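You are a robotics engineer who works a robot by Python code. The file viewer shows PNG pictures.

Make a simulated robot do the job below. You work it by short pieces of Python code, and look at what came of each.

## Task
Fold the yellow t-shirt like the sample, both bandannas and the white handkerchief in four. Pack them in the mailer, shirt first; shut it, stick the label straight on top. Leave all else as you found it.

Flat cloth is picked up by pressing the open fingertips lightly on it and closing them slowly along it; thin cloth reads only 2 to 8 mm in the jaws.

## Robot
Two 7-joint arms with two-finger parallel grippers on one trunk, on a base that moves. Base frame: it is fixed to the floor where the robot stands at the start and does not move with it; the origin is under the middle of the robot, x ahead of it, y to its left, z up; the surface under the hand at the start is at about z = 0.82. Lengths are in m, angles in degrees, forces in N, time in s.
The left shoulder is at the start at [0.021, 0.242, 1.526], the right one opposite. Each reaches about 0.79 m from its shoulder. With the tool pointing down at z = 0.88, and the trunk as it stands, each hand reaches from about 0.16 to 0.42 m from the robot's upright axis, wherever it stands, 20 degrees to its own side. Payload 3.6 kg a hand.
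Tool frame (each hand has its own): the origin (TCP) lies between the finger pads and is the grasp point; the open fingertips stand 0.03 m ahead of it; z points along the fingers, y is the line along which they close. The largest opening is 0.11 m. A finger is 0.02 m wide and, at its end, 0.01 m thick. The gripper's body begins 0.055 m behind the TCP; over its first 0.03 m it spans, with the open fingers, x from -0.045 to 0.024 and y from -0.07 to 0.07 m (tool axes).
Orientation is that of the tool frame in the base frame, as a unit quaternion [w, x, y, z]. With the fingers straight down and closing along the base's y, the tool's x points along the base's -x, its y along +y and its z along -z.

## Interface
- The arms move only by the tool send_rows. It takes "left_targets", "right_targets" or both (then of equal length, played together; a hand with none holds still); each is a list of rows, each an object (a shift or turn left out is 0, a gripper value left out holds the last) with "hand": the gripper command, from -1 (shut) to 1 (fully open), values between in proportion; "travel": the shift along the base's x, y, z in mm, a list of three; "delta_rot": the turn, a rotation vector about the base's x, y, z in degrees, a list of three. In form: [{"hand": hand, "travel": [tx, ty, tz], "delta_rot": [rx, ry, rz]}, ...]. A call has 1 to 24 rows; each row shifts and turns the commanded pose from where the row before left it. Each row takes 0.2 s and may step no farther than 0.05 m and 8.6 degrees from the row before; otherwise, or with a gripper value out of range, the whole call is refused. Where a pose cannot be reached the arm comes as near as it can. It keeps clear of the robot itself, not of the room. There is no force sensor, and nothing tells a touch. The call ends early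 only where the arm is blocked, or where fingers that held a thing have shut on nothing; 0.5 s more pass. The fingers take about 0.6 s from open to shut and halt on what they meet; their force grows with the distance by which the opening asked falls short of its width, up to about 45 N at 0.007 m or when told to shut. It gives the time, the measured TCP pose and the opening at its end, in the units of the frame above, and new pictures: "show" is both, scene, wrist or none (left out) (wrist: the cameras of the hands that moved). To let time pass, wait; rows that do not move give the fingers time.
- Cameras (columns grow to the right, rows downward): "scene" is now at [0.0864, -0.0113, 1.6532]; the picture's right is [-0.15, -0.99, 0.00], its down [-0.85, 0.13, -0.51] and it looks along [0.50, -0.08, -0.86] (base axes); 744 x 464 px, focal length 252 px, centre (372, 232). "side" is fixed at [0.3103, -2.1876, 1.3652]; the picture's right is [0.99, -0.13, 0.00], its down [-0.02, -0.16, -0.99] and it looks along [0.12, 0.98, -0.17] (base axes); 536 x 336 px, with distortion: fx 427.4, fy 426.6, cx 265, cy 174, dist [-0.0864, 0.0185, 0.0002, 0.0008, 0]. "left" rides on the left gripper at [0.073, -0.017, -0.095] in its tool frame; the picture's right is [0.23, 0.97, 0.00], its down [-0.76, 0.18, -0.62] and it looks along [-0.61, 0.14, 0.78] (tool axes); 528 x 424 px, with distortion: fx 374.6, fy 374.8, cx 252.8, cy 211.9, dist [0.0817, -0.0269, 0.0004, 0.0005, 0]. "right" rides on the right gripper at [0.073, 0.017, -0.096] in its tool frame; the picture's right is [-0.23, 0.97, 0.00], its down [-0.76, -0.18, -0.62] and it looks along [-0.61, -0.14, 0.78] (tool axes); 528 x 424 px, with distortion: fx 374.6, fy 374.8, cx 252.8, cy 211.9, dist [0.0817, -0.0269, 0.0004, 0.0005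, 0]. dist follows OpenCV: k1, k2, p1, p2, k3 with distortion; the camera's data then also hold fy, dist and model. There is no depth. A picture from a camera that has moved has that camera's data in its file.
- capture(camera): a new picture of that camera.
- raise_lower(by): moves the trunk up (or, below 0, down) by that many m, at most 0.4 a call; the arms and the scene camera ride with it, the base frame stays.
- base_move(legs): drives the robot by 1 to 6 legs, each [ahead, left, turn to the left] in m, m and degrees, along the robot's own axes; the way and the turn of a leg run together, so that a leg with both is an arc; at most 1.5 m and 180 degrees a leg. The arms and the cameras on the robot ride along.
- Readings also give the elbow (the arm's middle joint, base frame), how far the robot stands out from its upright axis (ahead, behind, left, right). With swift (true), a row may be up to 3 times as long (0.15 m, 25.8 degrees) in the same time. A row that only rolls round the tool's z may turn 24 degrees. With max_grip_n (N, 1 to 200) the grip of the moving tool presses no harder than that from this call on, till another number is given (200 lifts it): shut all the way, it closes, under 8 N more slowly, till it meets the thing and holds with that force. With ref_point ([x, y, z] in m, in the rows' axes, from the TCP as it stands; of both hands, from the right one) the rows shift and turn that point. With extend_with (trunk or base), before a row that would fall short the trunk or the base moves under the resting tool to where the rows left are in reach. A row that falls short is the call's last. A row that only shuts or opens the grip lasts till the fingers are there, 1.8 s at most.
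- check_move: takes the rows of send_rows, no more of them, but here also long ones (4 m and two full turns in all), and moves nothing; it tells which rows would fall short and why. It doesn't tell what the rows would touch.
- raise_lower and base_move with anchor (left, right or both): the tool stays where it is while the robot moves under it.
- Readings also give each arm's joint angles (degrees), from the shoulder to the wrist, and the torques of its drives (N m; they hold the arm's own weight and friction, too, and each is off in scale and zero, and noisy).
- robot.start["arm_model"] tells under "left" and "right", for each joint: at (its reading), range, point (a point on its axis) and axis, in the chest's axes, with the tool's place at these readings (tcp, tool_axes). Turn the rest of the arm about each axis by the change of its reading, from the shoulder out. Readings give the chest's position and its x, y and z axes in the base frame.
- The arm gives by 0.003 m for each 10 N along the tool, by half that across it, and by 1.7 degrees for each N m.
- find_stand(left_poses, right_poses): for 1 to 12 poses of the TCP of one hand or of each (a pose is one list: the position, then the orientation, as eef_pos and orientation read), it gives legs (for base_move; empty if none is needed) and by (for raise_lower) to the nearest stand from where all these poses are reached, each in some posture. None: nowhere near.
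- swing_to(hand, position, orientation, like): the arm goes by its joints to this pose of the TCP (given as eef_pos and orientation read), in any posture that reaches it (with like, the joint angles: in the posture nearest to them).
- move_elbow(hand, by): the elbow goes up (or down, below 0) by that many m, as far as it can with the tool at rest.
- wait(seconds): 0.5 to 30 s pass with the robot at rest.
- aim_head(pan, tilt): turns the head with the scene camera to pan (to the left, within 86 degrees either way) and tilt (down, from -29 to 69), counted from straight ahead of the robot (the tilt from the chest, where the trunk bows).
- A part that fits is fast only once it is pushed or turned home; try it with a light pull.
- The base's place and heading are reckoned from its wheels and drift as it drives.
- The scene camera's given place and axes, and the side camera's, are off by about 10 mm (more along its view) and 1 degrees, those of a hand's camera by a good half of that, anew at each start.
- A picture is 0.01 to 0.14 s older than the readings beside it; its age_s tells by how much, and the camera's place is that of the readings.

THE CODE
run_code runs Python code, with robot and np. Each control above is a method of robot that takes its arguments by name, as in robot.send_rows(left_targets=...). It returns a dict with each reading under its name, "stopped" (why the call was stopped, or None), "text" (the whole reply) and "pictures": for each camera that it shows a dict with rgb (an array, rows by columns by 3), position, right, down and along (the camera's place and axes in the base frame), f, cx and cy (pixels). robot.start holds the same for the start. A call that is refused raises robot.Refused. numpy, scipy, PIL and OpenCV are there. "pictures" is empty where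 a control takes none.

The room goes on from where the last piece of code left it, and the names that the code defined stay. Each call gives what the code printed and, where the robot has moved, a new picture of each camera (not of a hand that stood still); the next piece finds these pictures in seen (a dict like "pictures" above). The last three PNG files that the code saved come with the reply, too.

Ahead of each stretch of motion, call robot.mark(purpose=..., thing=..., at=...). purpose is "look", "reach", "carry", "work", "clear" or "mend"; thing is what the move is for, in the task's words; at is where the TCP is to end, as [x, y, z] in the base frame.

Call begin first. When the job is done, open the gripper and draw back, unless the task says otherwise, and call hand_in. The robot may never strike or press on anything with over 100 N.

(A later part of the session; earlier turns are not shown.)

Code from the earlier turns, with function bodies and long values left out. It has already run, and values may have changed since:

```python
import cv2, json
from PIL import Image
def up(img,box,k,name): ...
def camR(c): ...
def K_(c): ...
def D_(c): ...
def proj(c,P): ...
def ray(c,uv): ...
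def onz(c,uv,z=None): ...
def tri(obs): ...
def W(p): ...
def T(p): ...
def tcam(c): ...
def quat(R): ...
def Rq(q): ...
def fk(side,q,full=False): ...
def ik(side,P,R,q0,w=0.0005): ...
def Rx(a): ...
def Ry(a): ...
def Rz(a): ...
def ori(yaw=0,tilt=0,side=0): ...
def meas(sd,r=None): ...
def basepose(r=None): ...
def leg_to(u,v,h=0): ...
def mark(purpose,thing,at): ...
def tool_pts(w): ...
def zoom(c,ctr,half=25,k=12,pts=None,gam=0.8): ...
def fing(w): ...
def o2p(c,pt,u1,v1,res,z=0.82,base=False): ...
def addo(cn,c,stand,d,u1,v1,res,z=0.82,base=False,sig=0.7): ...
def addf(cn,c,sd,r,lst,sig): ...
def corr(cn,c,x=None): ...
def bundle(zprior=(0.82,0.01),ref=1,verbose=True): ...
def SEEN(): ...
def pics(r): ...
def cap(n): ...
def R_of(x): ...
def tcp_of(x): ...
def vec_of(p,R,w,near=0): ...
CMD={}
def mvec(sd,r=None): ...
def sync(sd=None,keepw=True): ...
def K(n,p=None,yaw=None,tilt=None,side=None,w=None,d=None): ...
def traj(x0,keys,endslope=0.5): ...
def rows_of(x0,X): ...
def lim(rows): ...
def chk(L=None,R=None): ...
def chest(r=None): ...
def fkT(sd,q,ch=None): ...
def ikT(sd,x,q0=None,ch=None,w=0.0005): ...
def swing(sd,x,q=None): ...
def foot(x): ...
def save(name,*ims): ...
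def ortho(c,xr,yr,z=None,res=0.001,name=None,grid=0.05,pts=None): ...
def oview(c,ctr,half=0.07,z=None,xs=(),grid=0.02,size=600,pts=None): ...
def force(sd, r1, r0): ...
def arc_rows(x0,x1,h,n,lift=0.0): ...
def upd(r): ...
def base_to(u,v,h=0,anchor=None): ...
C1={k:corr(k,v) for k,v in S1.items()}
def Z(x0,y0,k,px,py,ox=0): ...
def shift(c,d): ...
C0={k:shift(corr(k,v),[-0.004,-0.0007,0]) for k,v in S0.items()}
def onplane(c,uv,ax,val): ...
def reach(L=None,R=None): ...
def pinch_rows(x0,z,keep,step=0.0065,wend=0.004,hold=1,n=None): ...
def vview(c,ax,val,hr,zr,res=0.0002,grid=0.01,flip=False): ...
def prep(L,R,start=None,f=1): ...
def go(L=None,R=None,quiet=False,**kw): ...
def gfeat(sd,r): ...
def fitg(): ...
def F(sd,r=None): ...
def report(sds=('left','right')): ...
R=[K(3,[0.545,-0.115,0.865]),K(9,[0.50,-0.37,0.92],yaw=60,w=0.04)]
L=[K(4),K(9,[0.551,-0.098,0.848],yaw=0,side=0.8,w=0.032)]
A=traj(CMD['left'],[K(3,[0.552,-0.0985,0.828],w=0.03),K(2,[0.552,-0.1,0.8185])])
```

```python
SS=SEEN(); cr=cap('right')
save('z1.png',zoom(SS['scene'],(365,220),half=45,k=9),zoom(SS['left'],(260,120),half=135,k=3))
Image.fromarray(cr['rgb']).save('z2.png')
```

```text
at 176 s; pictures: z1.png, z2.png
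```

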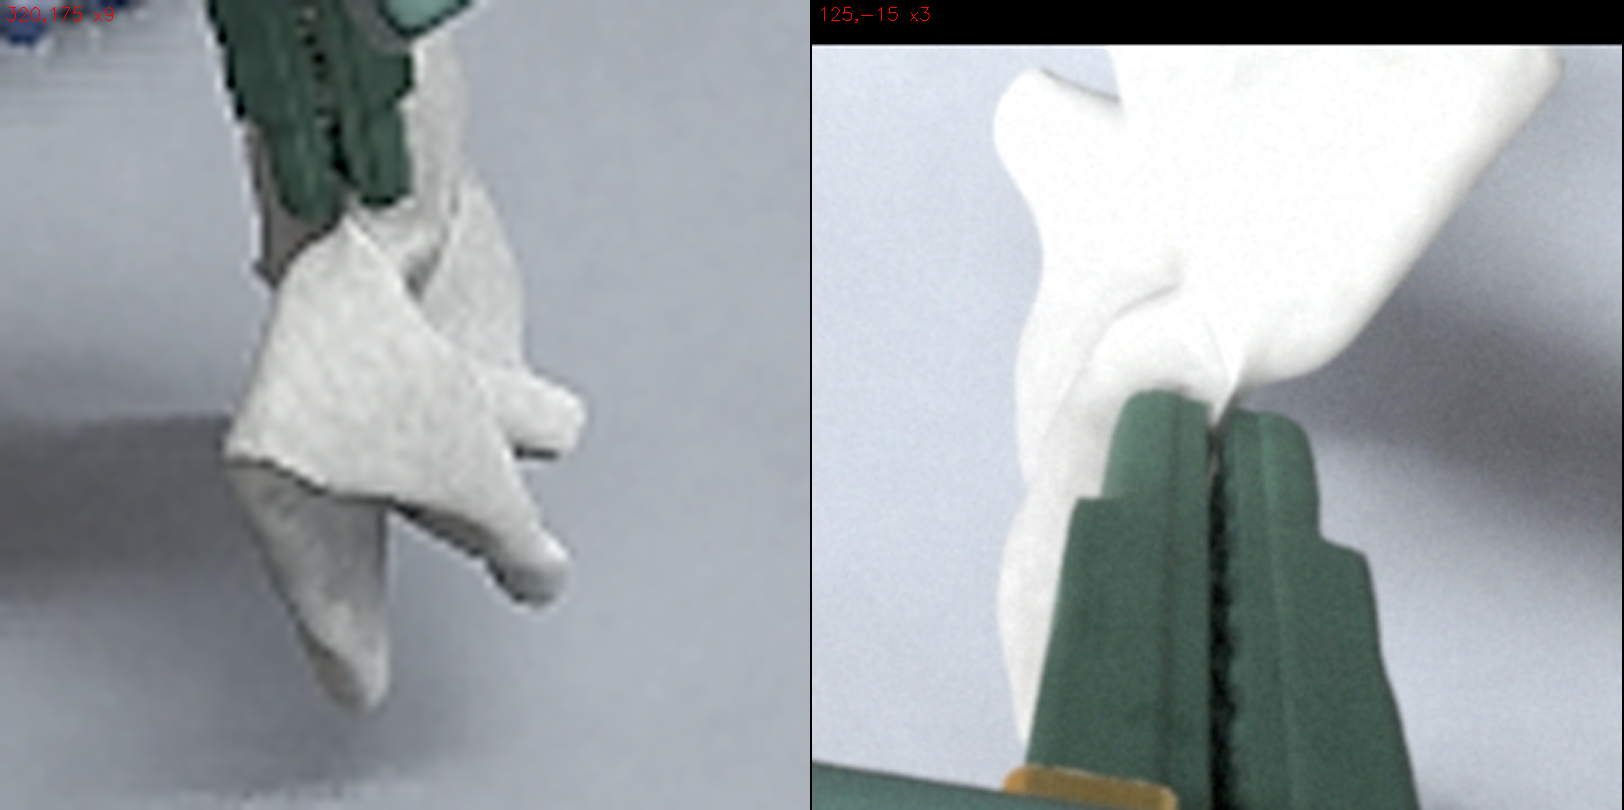

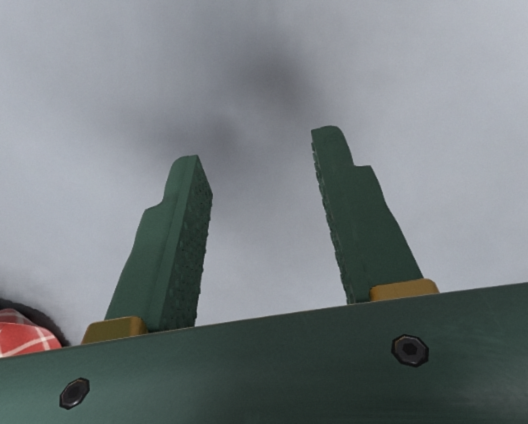

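```python
mark('mend','white handkerchief',[0.52,0.04,0.85])
L=[K(7,[0.515,-0.075,0.935],side=-38),K(8,[0.52,0.02,0.830],side=-45)]
R=[K(15,[0.52,-0.17,0.88],yaw=90,tilt=24,w=0.056)]
print(reach(L,R))
r=go(L,R)
cr=cap('right')
save('z1.png',oview(cr,[0.52,-0.04],half=0.09,z=0.826),ortho(cap('scene'),(0.42,0.62),(-0.16,0.08),res=0.00033,z=0.823))
```

```text
every row is in reach
L tip [0.5186 0.0184 0.8309] ang [ -0.1  -0.  -44.7] w 0.0018 | err [-1.4 -1.6  0.9] F [ 0.4 -0.1  0.7] 
   q [44.7, 34.2, -61.3, 98.5, 97.0, -65.3, 61.3] elb [0.33 0.39 1.01]
R tip [ 0.5189 -0.1713  0.8794] ang [89.7 23.9  0.3] w 0.0569 | err [-1.1 -1.3 -0.6] F [ 0.3  0.8 -0.2] 
   q [44.4, 45.5, -46.7, 110.1, 104.8, -100.5, -10.5] elb [ 0.31 -0.45  1.04]
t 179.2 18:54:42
at 179 s; pictures: scene, right, left, side, z1.png
```

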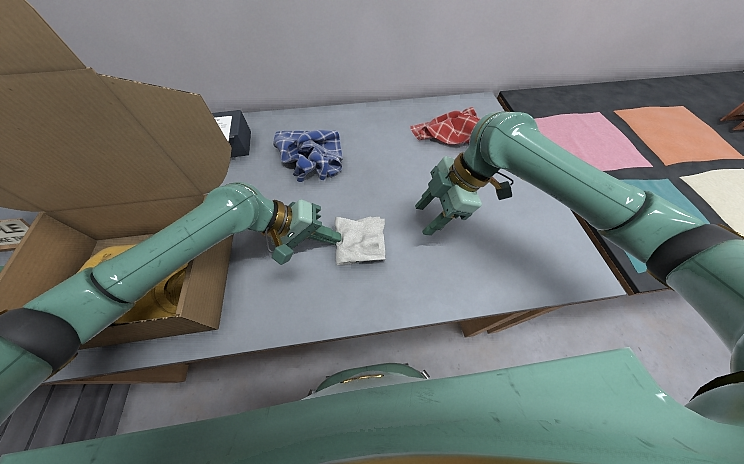

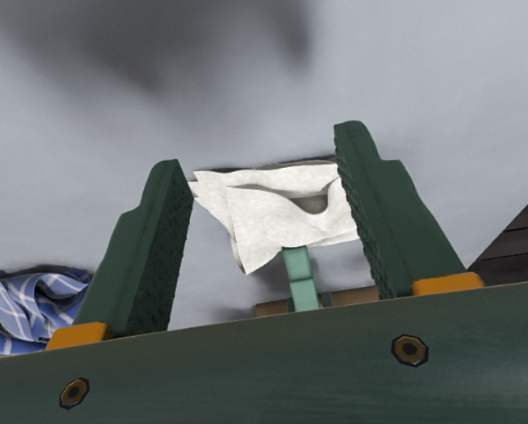

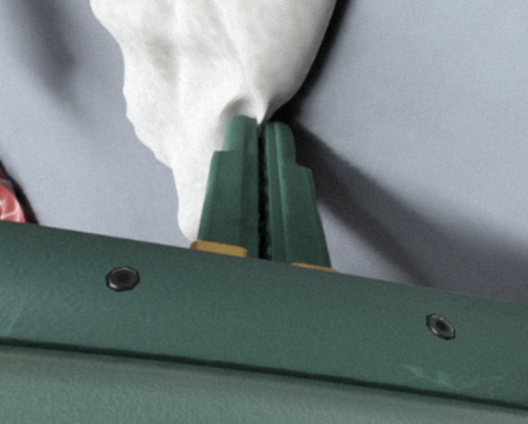

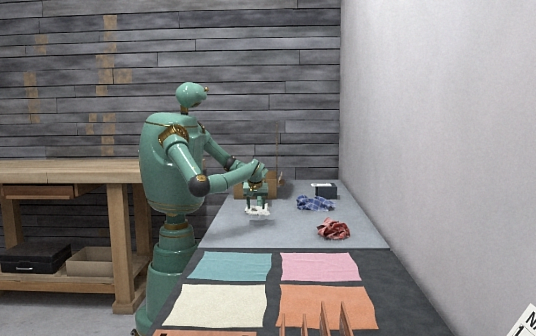

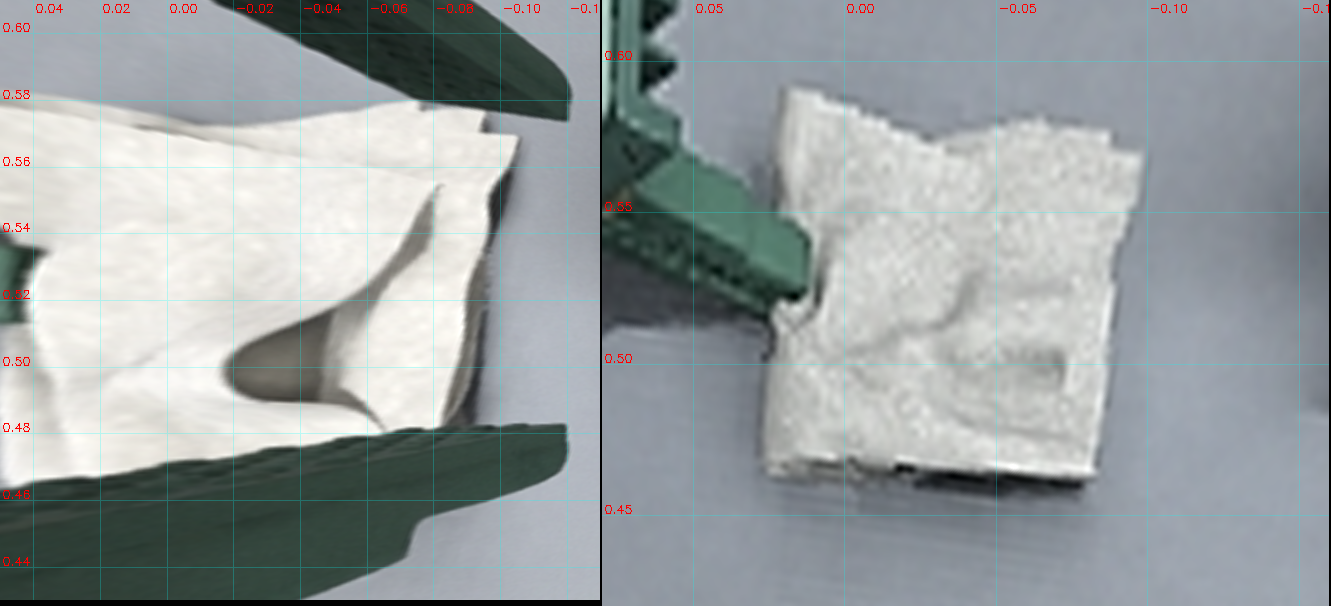

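```python
R=[K(6,[0.505,-0.058,0.856],tilt=15,w=0.05),K(4,[0.505,-0.052,0.8275]),K(5,[0.5175,-0.056,0.8275],w=0.075),K(3,[0.518,-0.075,0.86]),K(6,[0.52,-0.19,0.90],tilt=20)]
r=go(None,R)
cr=cap('right')
save('z1.png',oview(cr,[0.52,-0.04],half=0.09,z=0.826),ortho(cap('scene'),(0.42,0.62),(-0.16,0.08),res=0.00033,z=0.823))
```

```text
R tip [ 0.5193 -0.1911  0.8994] ang [90.1 19.9  0. ] w 0.0756 | err [-0.7 -1.1 -0.6] F [-0.5 -0.1  1. ] 
   q [48.3, 48.0, -47.6, 112.1, 108.7, -105.9, -6.5] elb [ 0.31 -0.46  1.06]
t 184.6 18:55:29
at 185 s; pictures: scene, right, side, z1.png
```

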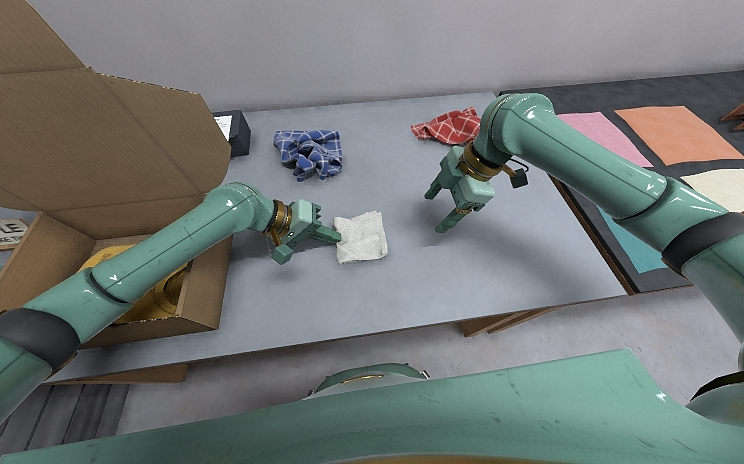

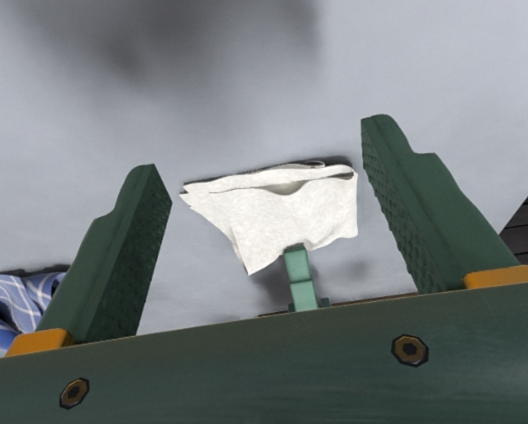

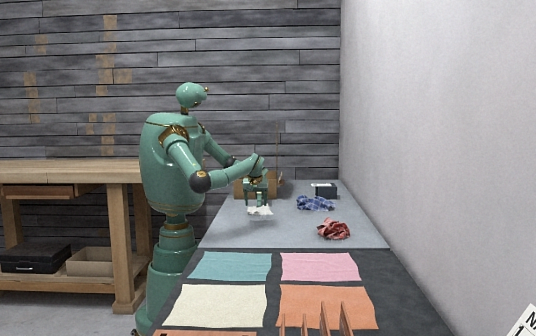

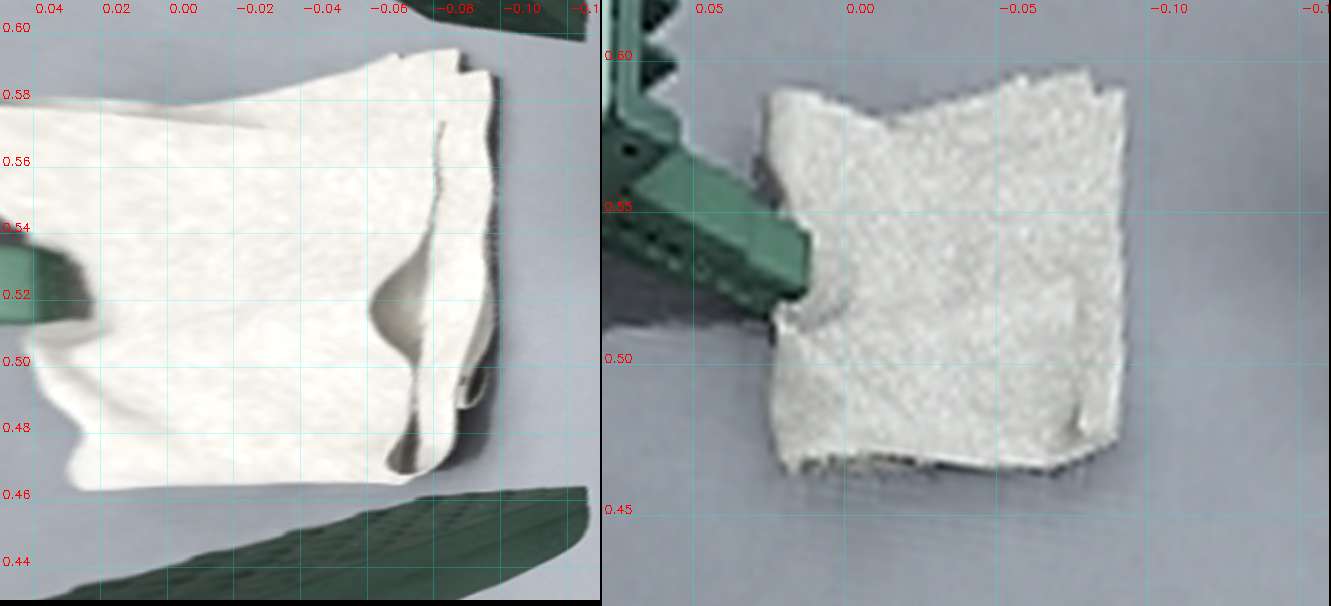

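```python
mark('carry','white handkerchief',[0.478,0.47,0.877])
L=[K(4,[0.515,0.025,0.91],side=-48),K(5,[0.495,0.14,1.05],side=-42),K(5,[0.48,0.345,1.04],side=-38),K(4,[0.478,0.375,0.945],side=-42),K(6,[0.478,0.455,0.854],side=-36)]
print(reach(L))
r=go(L)
save('z1.png',zoom(cap('scene'),(120,250),half=120,k=4))
```

```text
stretched 24 -> 25
every row is in reach
stretched 24 -> 25
L tip [0.4768 0.4525 0.8544] ang [ -0.2   0.1 -35.9] w 0.0018 | err [-1.2 -2.5  0.4] F [ 0.1 -1.   1.1] 
   q [41.8, 78.3, -57.3, 77.0, 148.0, -86.7, 8.3] elb [0.22 0.54 1.15]
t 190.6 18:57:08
at 191 s; pictures: scene, left, side, z1.png
```

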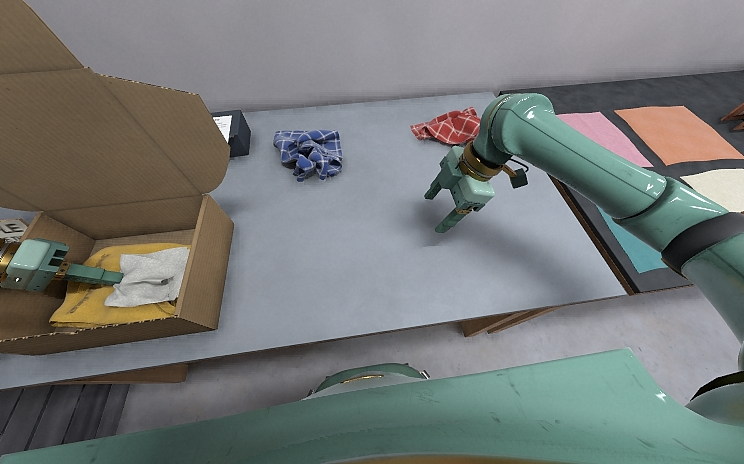

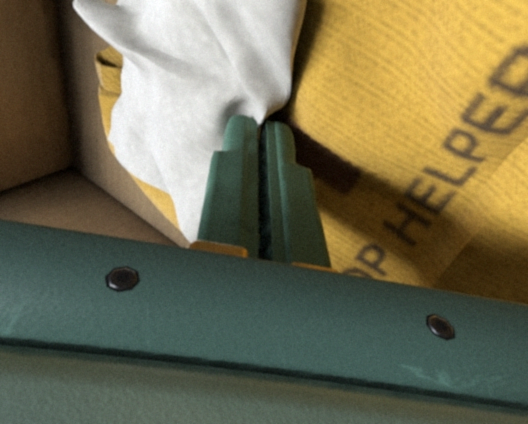

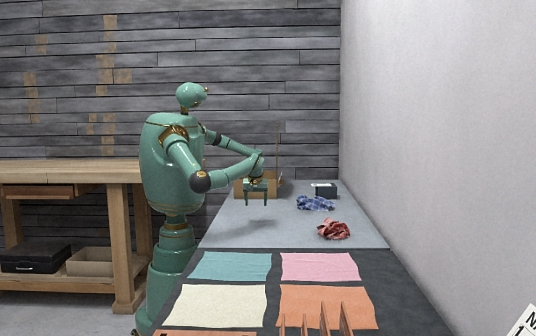

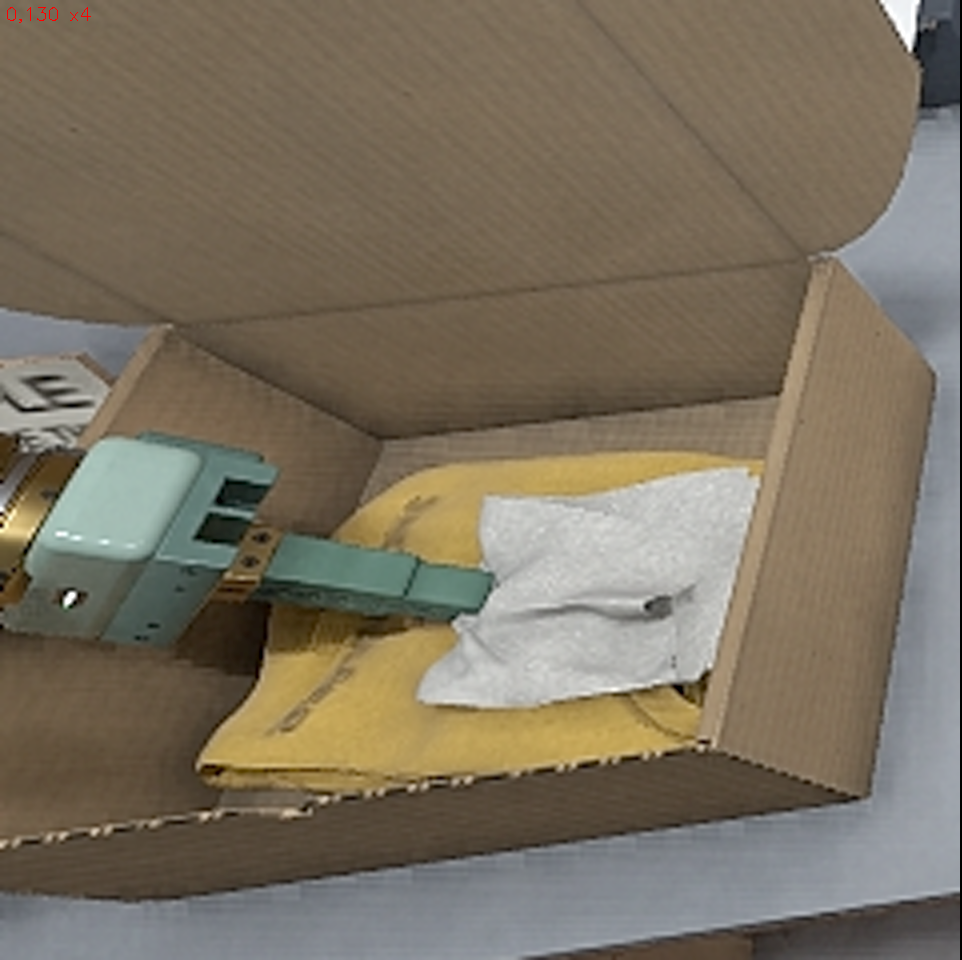

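```python
mark('clear','white handkerchief',[0.46,0.42,0.99])
L=[K(3,[0.478,0.456,0.859],side=-30,w=0.02),K(4,[0.477,0.465,0.895],side=-18,w=0.03),K(6,[0.46,0.42,0.965],side=0,w=0.05)]
r=go(L)
cl=cap('left')
save('z1.png',zoom(cap('scene'),(120,250),half=120,k=3),oview(cl,[0.48,0.41],half=0.11,z=0.84,size=720))
```

```text
L tip [0.4588 0.4173 0.9657] ang [0.1 0.1 0. ] w 0.0508 | err [-1.2 -2.7  0.7] F [0.2 0.1 0.5] 
   q [55.2, 85.6, -51.5, 118.9, 120.0, -107.3, 66.7] elb [0.2  0.55 1.2 ]
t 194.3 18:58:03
at 194 s; pictures: scene, left, side, z1.png
```

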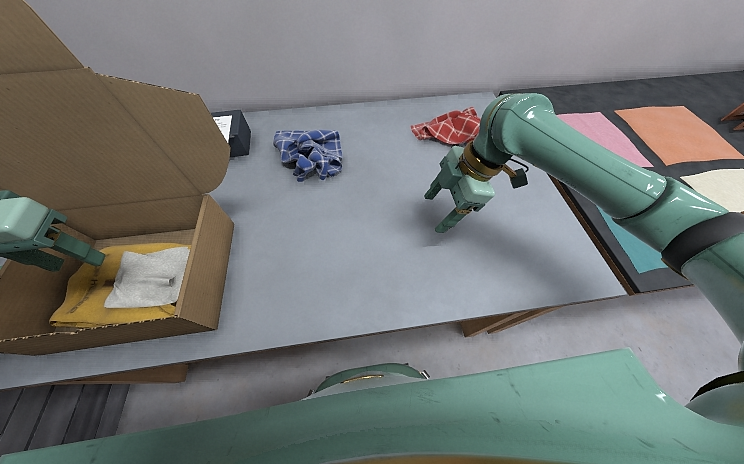

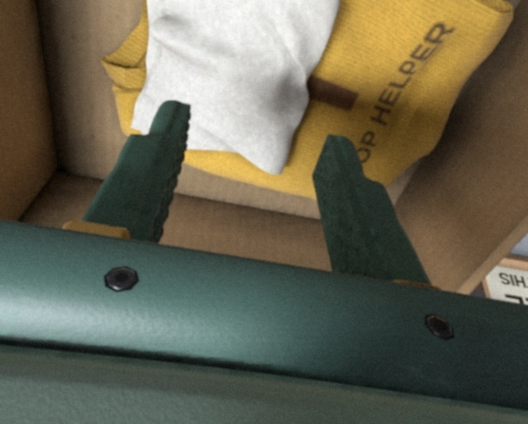

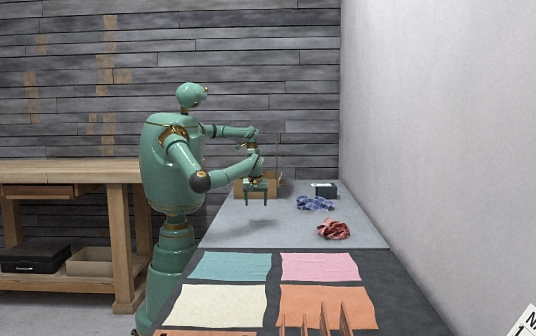

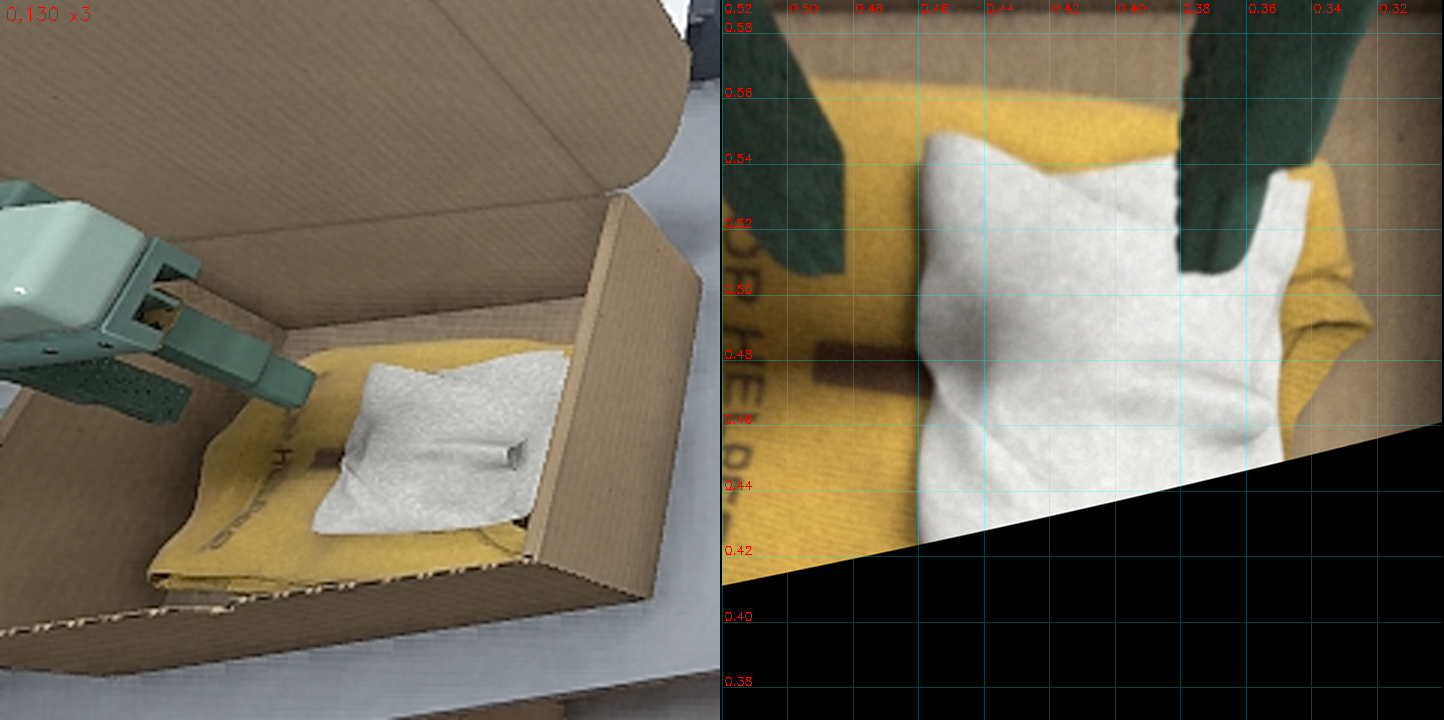

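```python
mark('work','white handkerchief',[0.478,0.378,0.868])
L=[K(13,[0.468,0.383,0.875],yaw=-82,w=0.042),K(5,[0.467,0.381,0.8385],yaw=-86)]
r=go(L)
```

```text
L tip [0.465  0.3798 0.8386] ang [-85.8   0.1  -0.1] w 0.0418 | err [-2.  -1.2  0.1] F [ 0.2 -0.2 -0. ] 
   q [42.1, 73.9, -56.5, 113.9, 97.0, -92.5, -20.2] elb [0.23 0.53 1.13]
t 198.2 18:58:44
at 198 s; pictures: scene, left, side
```

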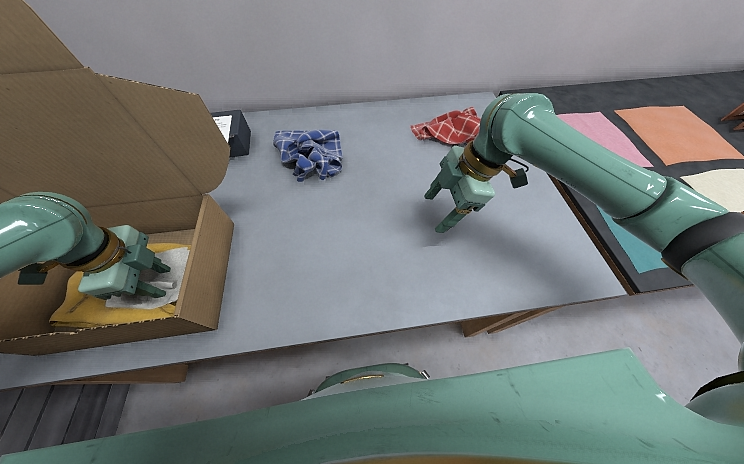

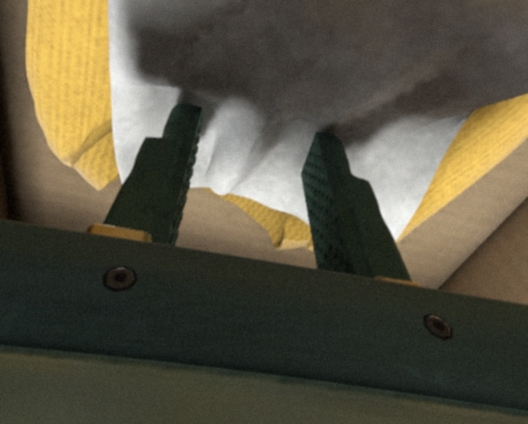

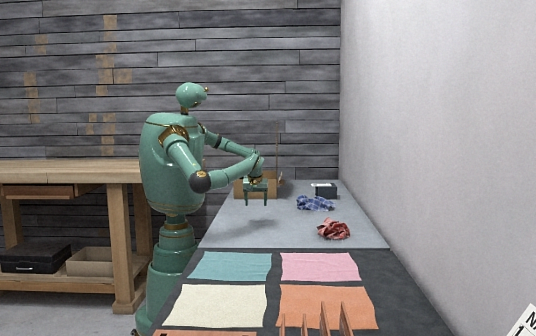

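```python
L=[K(2,[0.467,0.381,0.8342]),K(5,[0.478,0.381,0.8342],w=0.064),K(3,[0.478,0.383,0.87]),K(5,[0.465,0.39,0.96],yaw=-75)]
r=go(L)
cl=cap('left')
save('z1.png',zoom(cap('scene'),(120,250),half=120,k=3),oview(cl,[0.48,0.39],half=0.11,z=0.838,size=720))
```

```text
L tip [0.4629 0.3882 0.9606] ang [-75.   -0.1   0.1] w 0.0644 | err [-2.1 -1.8  0.6] F [ 0.4  0.  -0.5] 
   q [56.0, 81.1, -51.7, 121.1, 119.5, -110.8, -1.0] elb [0.22 0.54 1.18]
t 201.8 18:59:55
at 202 s; pictures: scene, left, side, z1.png
```

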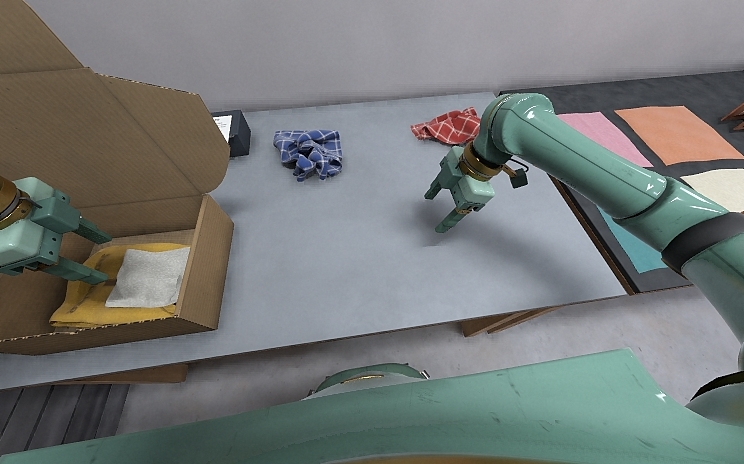

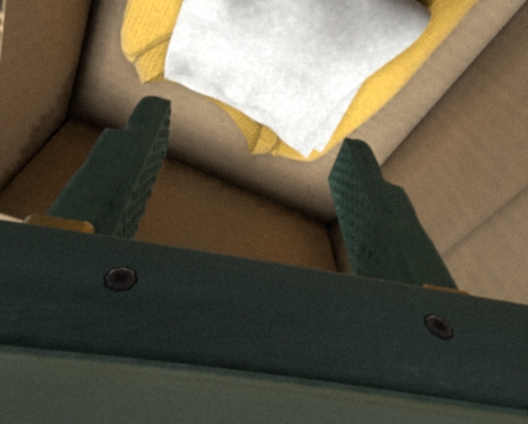

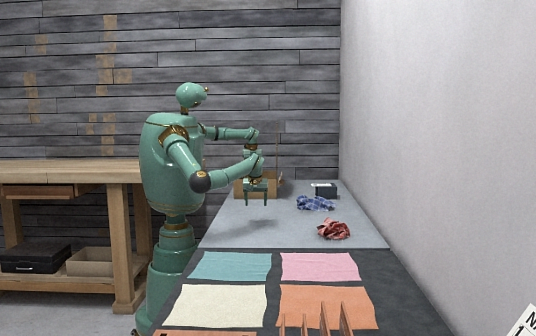

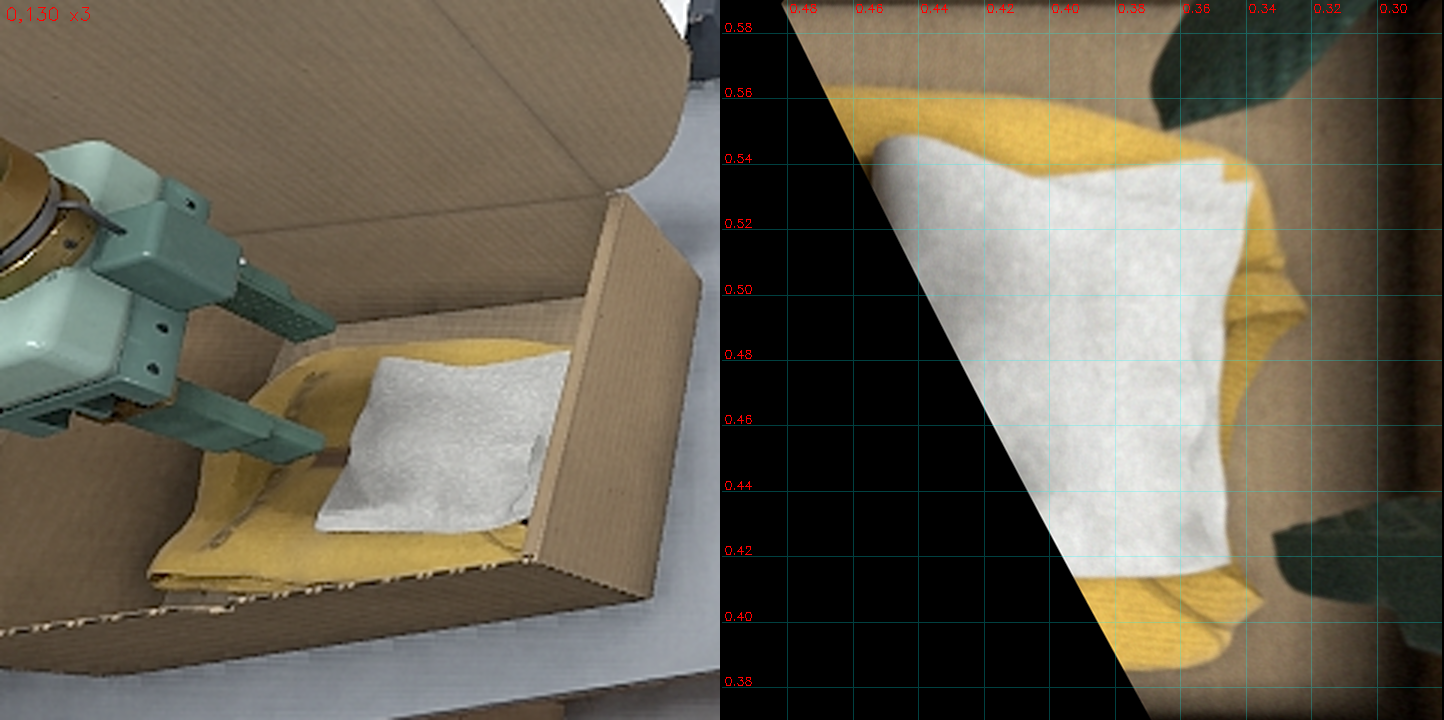

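```python
SS=SEEN()
def zat(c,P,half,k): return zoom(c,proj(c,P)[0],half=half,k=k,gam=0.7)
PB=[0.82,0.09,0.84]; PR=[0.87,-0.36,0.84]
save('z1.png',zat(SS['scene'],PB,42,9),zat(C1['scene'],PB,42,9))
save('z2.png',zat(SS['side'],PB,24,16),zat(C0['scene'],PB,30,12))
save('z3.png',zat(SS['scene'],PR,48,8),zat(SS['side'],PR,24,16))
```

```text
at 202 s; pictures: z1.png, z2.png, z3.png
```

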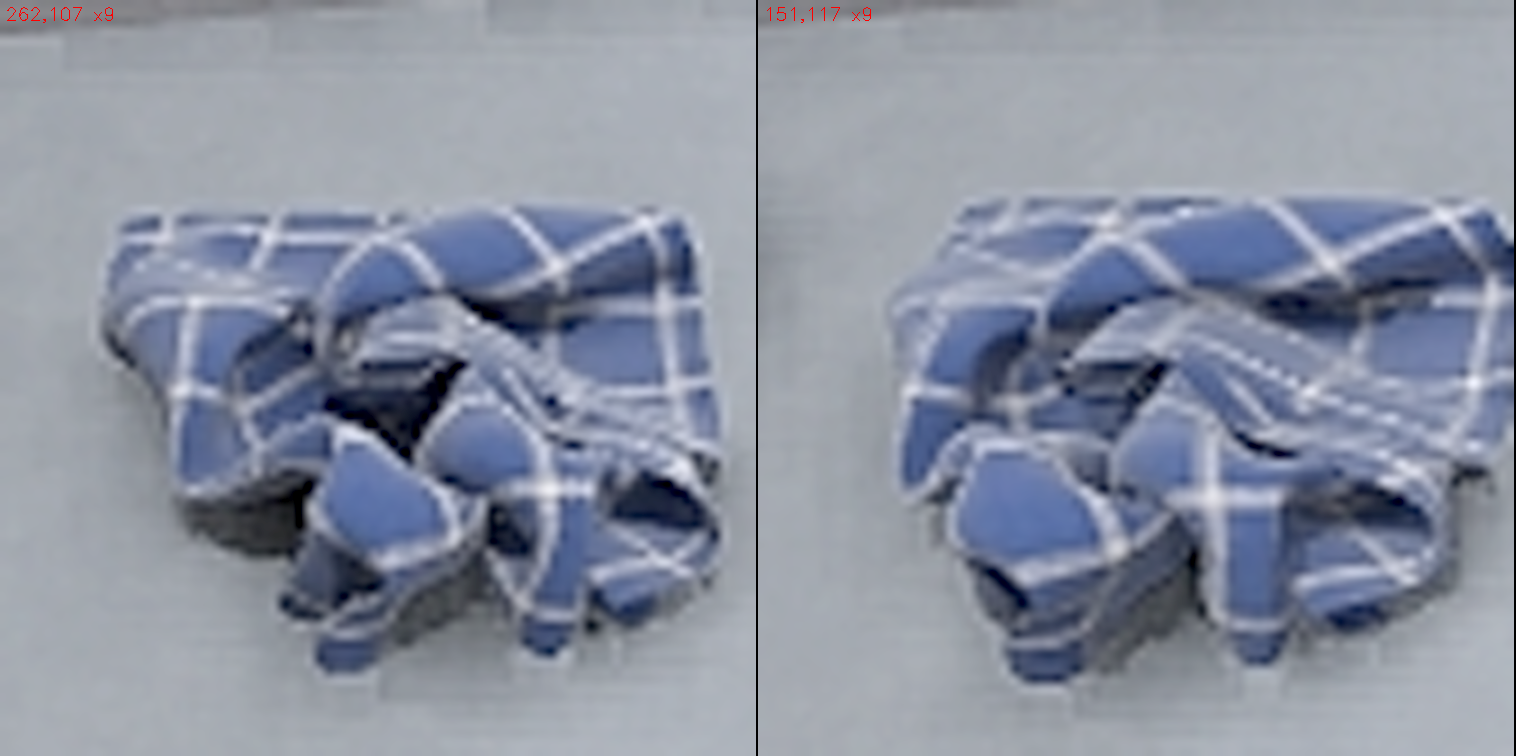

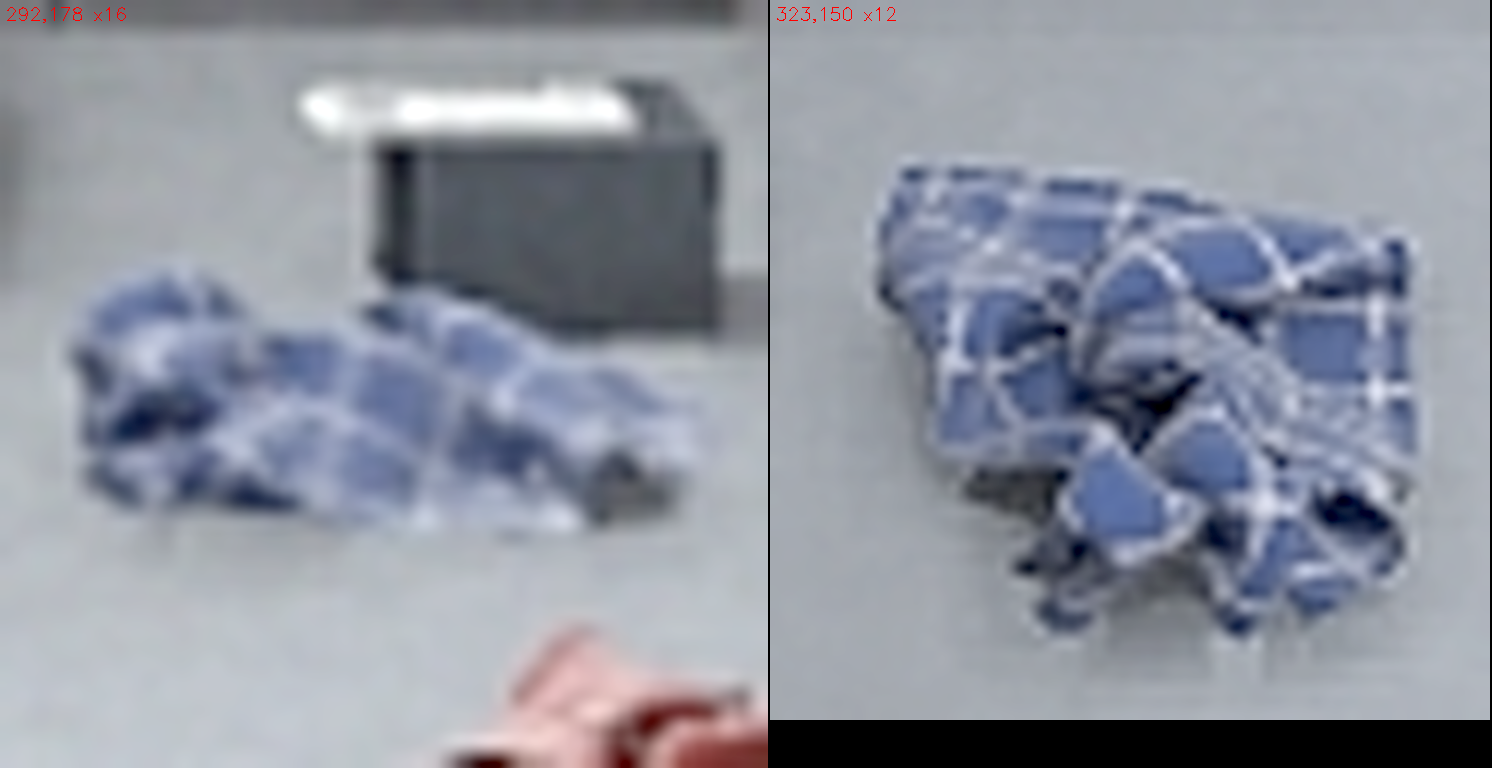

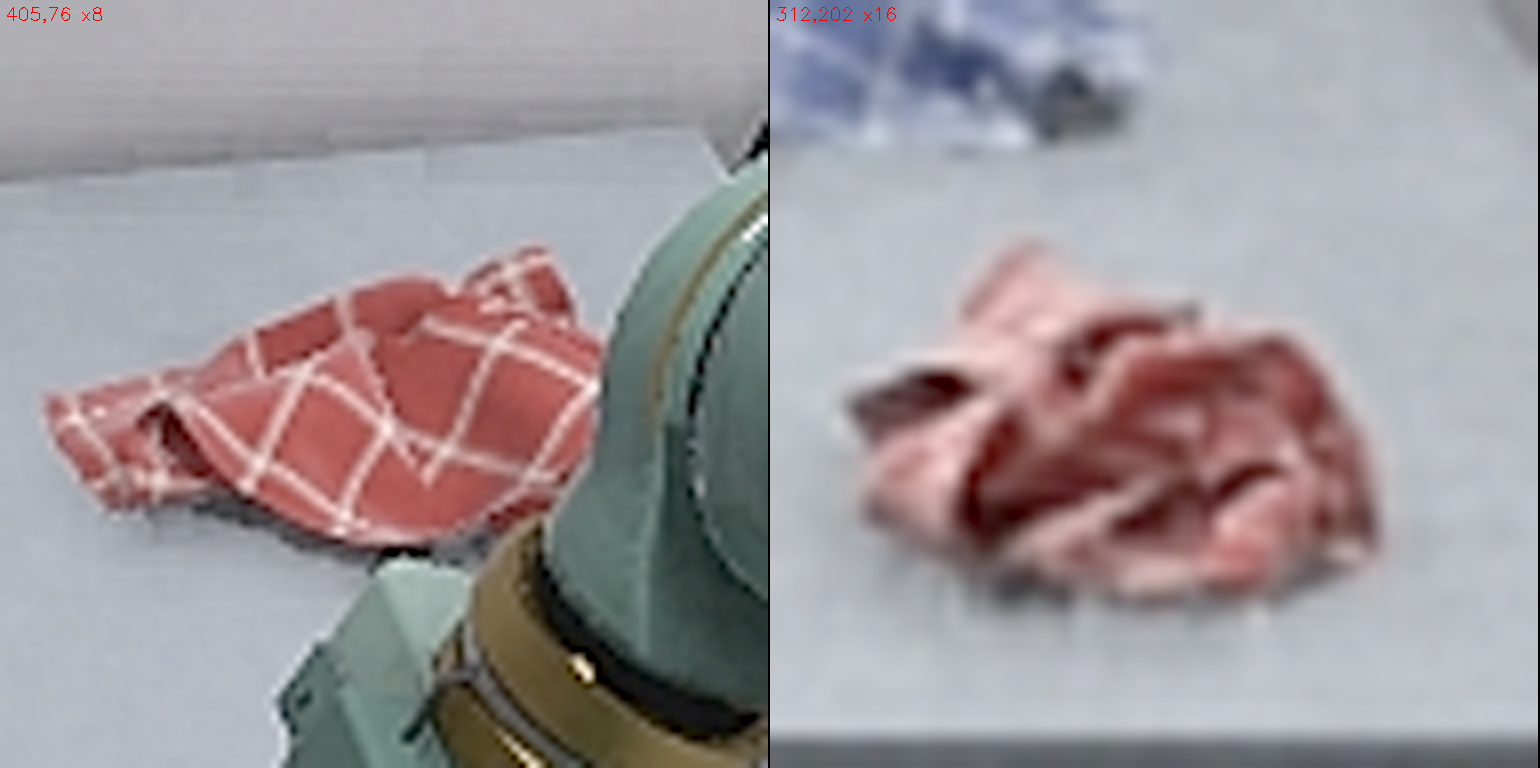

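```python
mark('reach','blue bandanna',[0.73,0.06,0.87])
R=[K(16,[0.665,0.01,0.94],yaw=20,tilt=18,w=0.045)]
L=[K(5,[0.46,0.32,1.0],yaw=-60),K(11,[0.47,0.20,1.0],yaw=-20,tilt=18,w=0.07)]
print(reach(L,R))
r=go(L,R)
def flip(c,k=2,gam=0.8):
    im=cv2.resize(c['rgb'][::-1,::-1],None,fx=k,fy=k,interpolation=cv2.INTER_CUBIC); return np.clip(255*(im/255.)**gam,0,255).astype(np.uint8)
B1r=cap('right');B1l=cap('left');B1s=cap('scene')
save('z1.png',flip(B1r,3)[300:]); save('z2.png',flip(B1l,2))
```

```text
every row is in reach
L tip [0.468  0.1977 1.    ] ang [-19.9  18.2  -0.1] w 0.0706 | err [-2.  -2.3 -0. ] F [0.7 0.1 1. ] 
   q [71.7, 59.4, -63.1, 141.8, 107.7, -113.8, 94.5] elb [0.32 0.49 1.15]
R tip [0.6647 0.0086 0.9401] ang [20.1 18.2  0.1] w 0.0446 | err [-0.3 -1.4  0.1] F [-0.3 -0.3  1.2] 
   q [71.5, 5.0, -63.1, 75.8, 82.6, -110.6, 74.4] elb [ 0.44 -0.25  1.09]
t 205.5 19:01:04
at 206 s; pictures: scene, right, left, side, z1.png, z2.png
```

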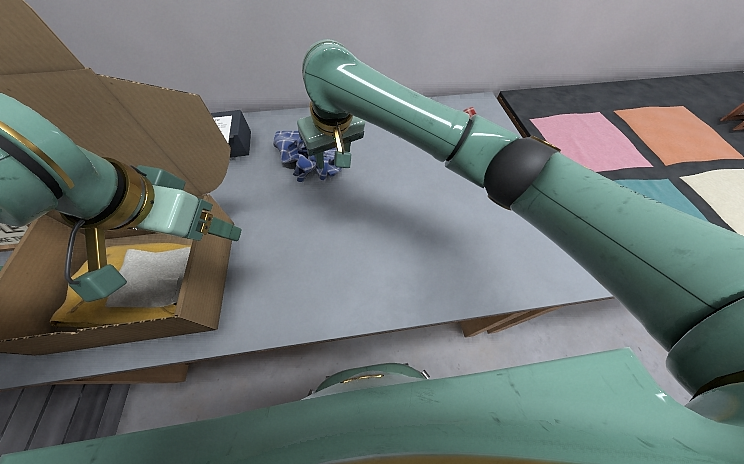

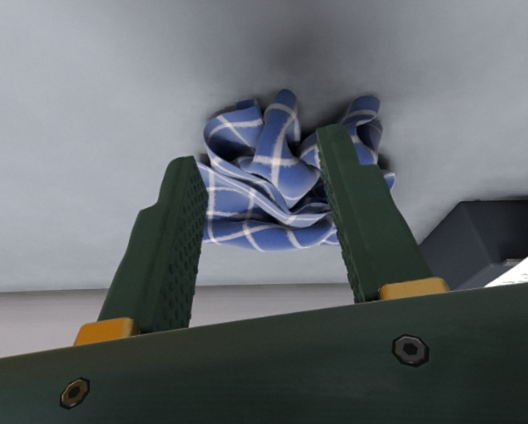

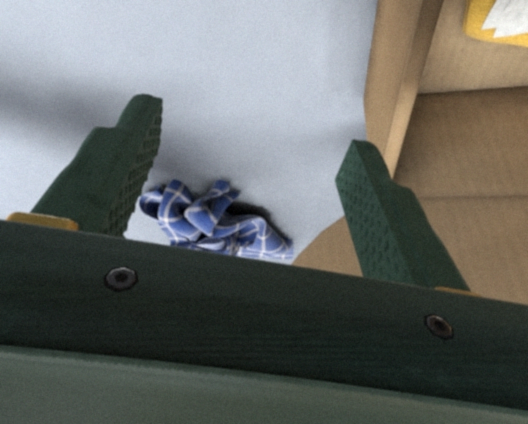

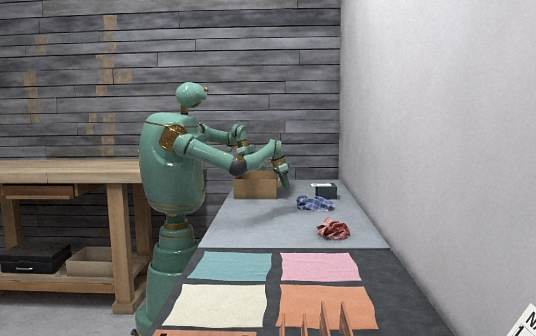

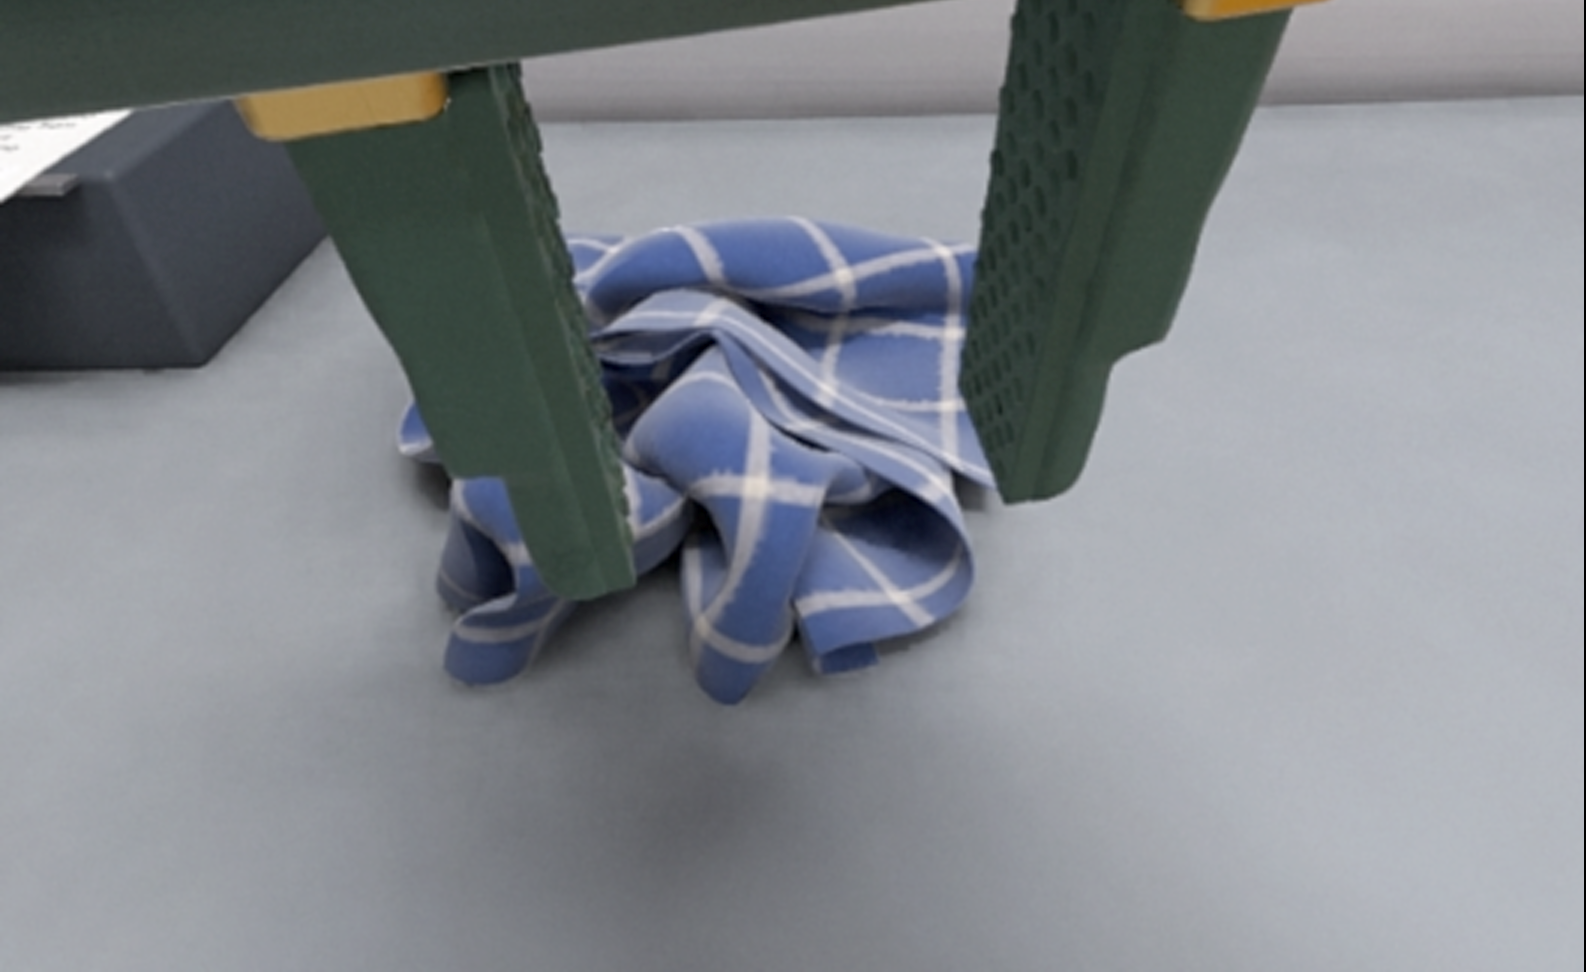

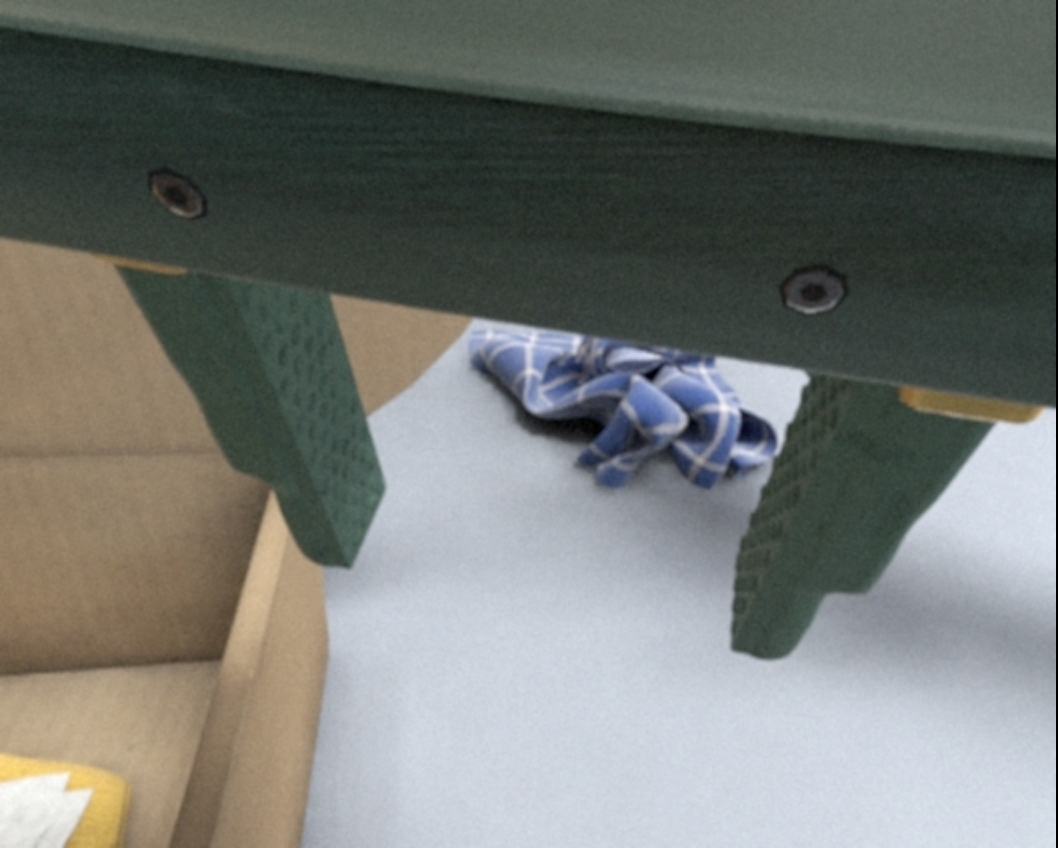

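```python
def unflip(px,py,k=3,y0=300): return (527-(px/k-0.5+0.0),423-((py+y0)/k-0.5))
pts=[unflip(880,660),unflip(815,670),unflip(730,702),unflip(800,605),unflip(970,570)]
print(onz(B1r,pts,0.824))
im=zoom(B1r,(245,115),half=45,k=10,gam=0.7)[::-1,::-1].copy()
save('z1.png',im,oview(B1r,[0.755,0.04],half=0.06,z=0.825,size=900))
```

```text
[[ 0.7328  0.0107  0.824 ]
 [ 0.7289  0.0254  0.824 ]
 [ 0.7188  0.0435  0.824 ]
 [ 0.748   0.0318  0.824 ]
 [ 0.7622 -0.0093  0.824 ]]
at 206 s; pictures: z1.png
```

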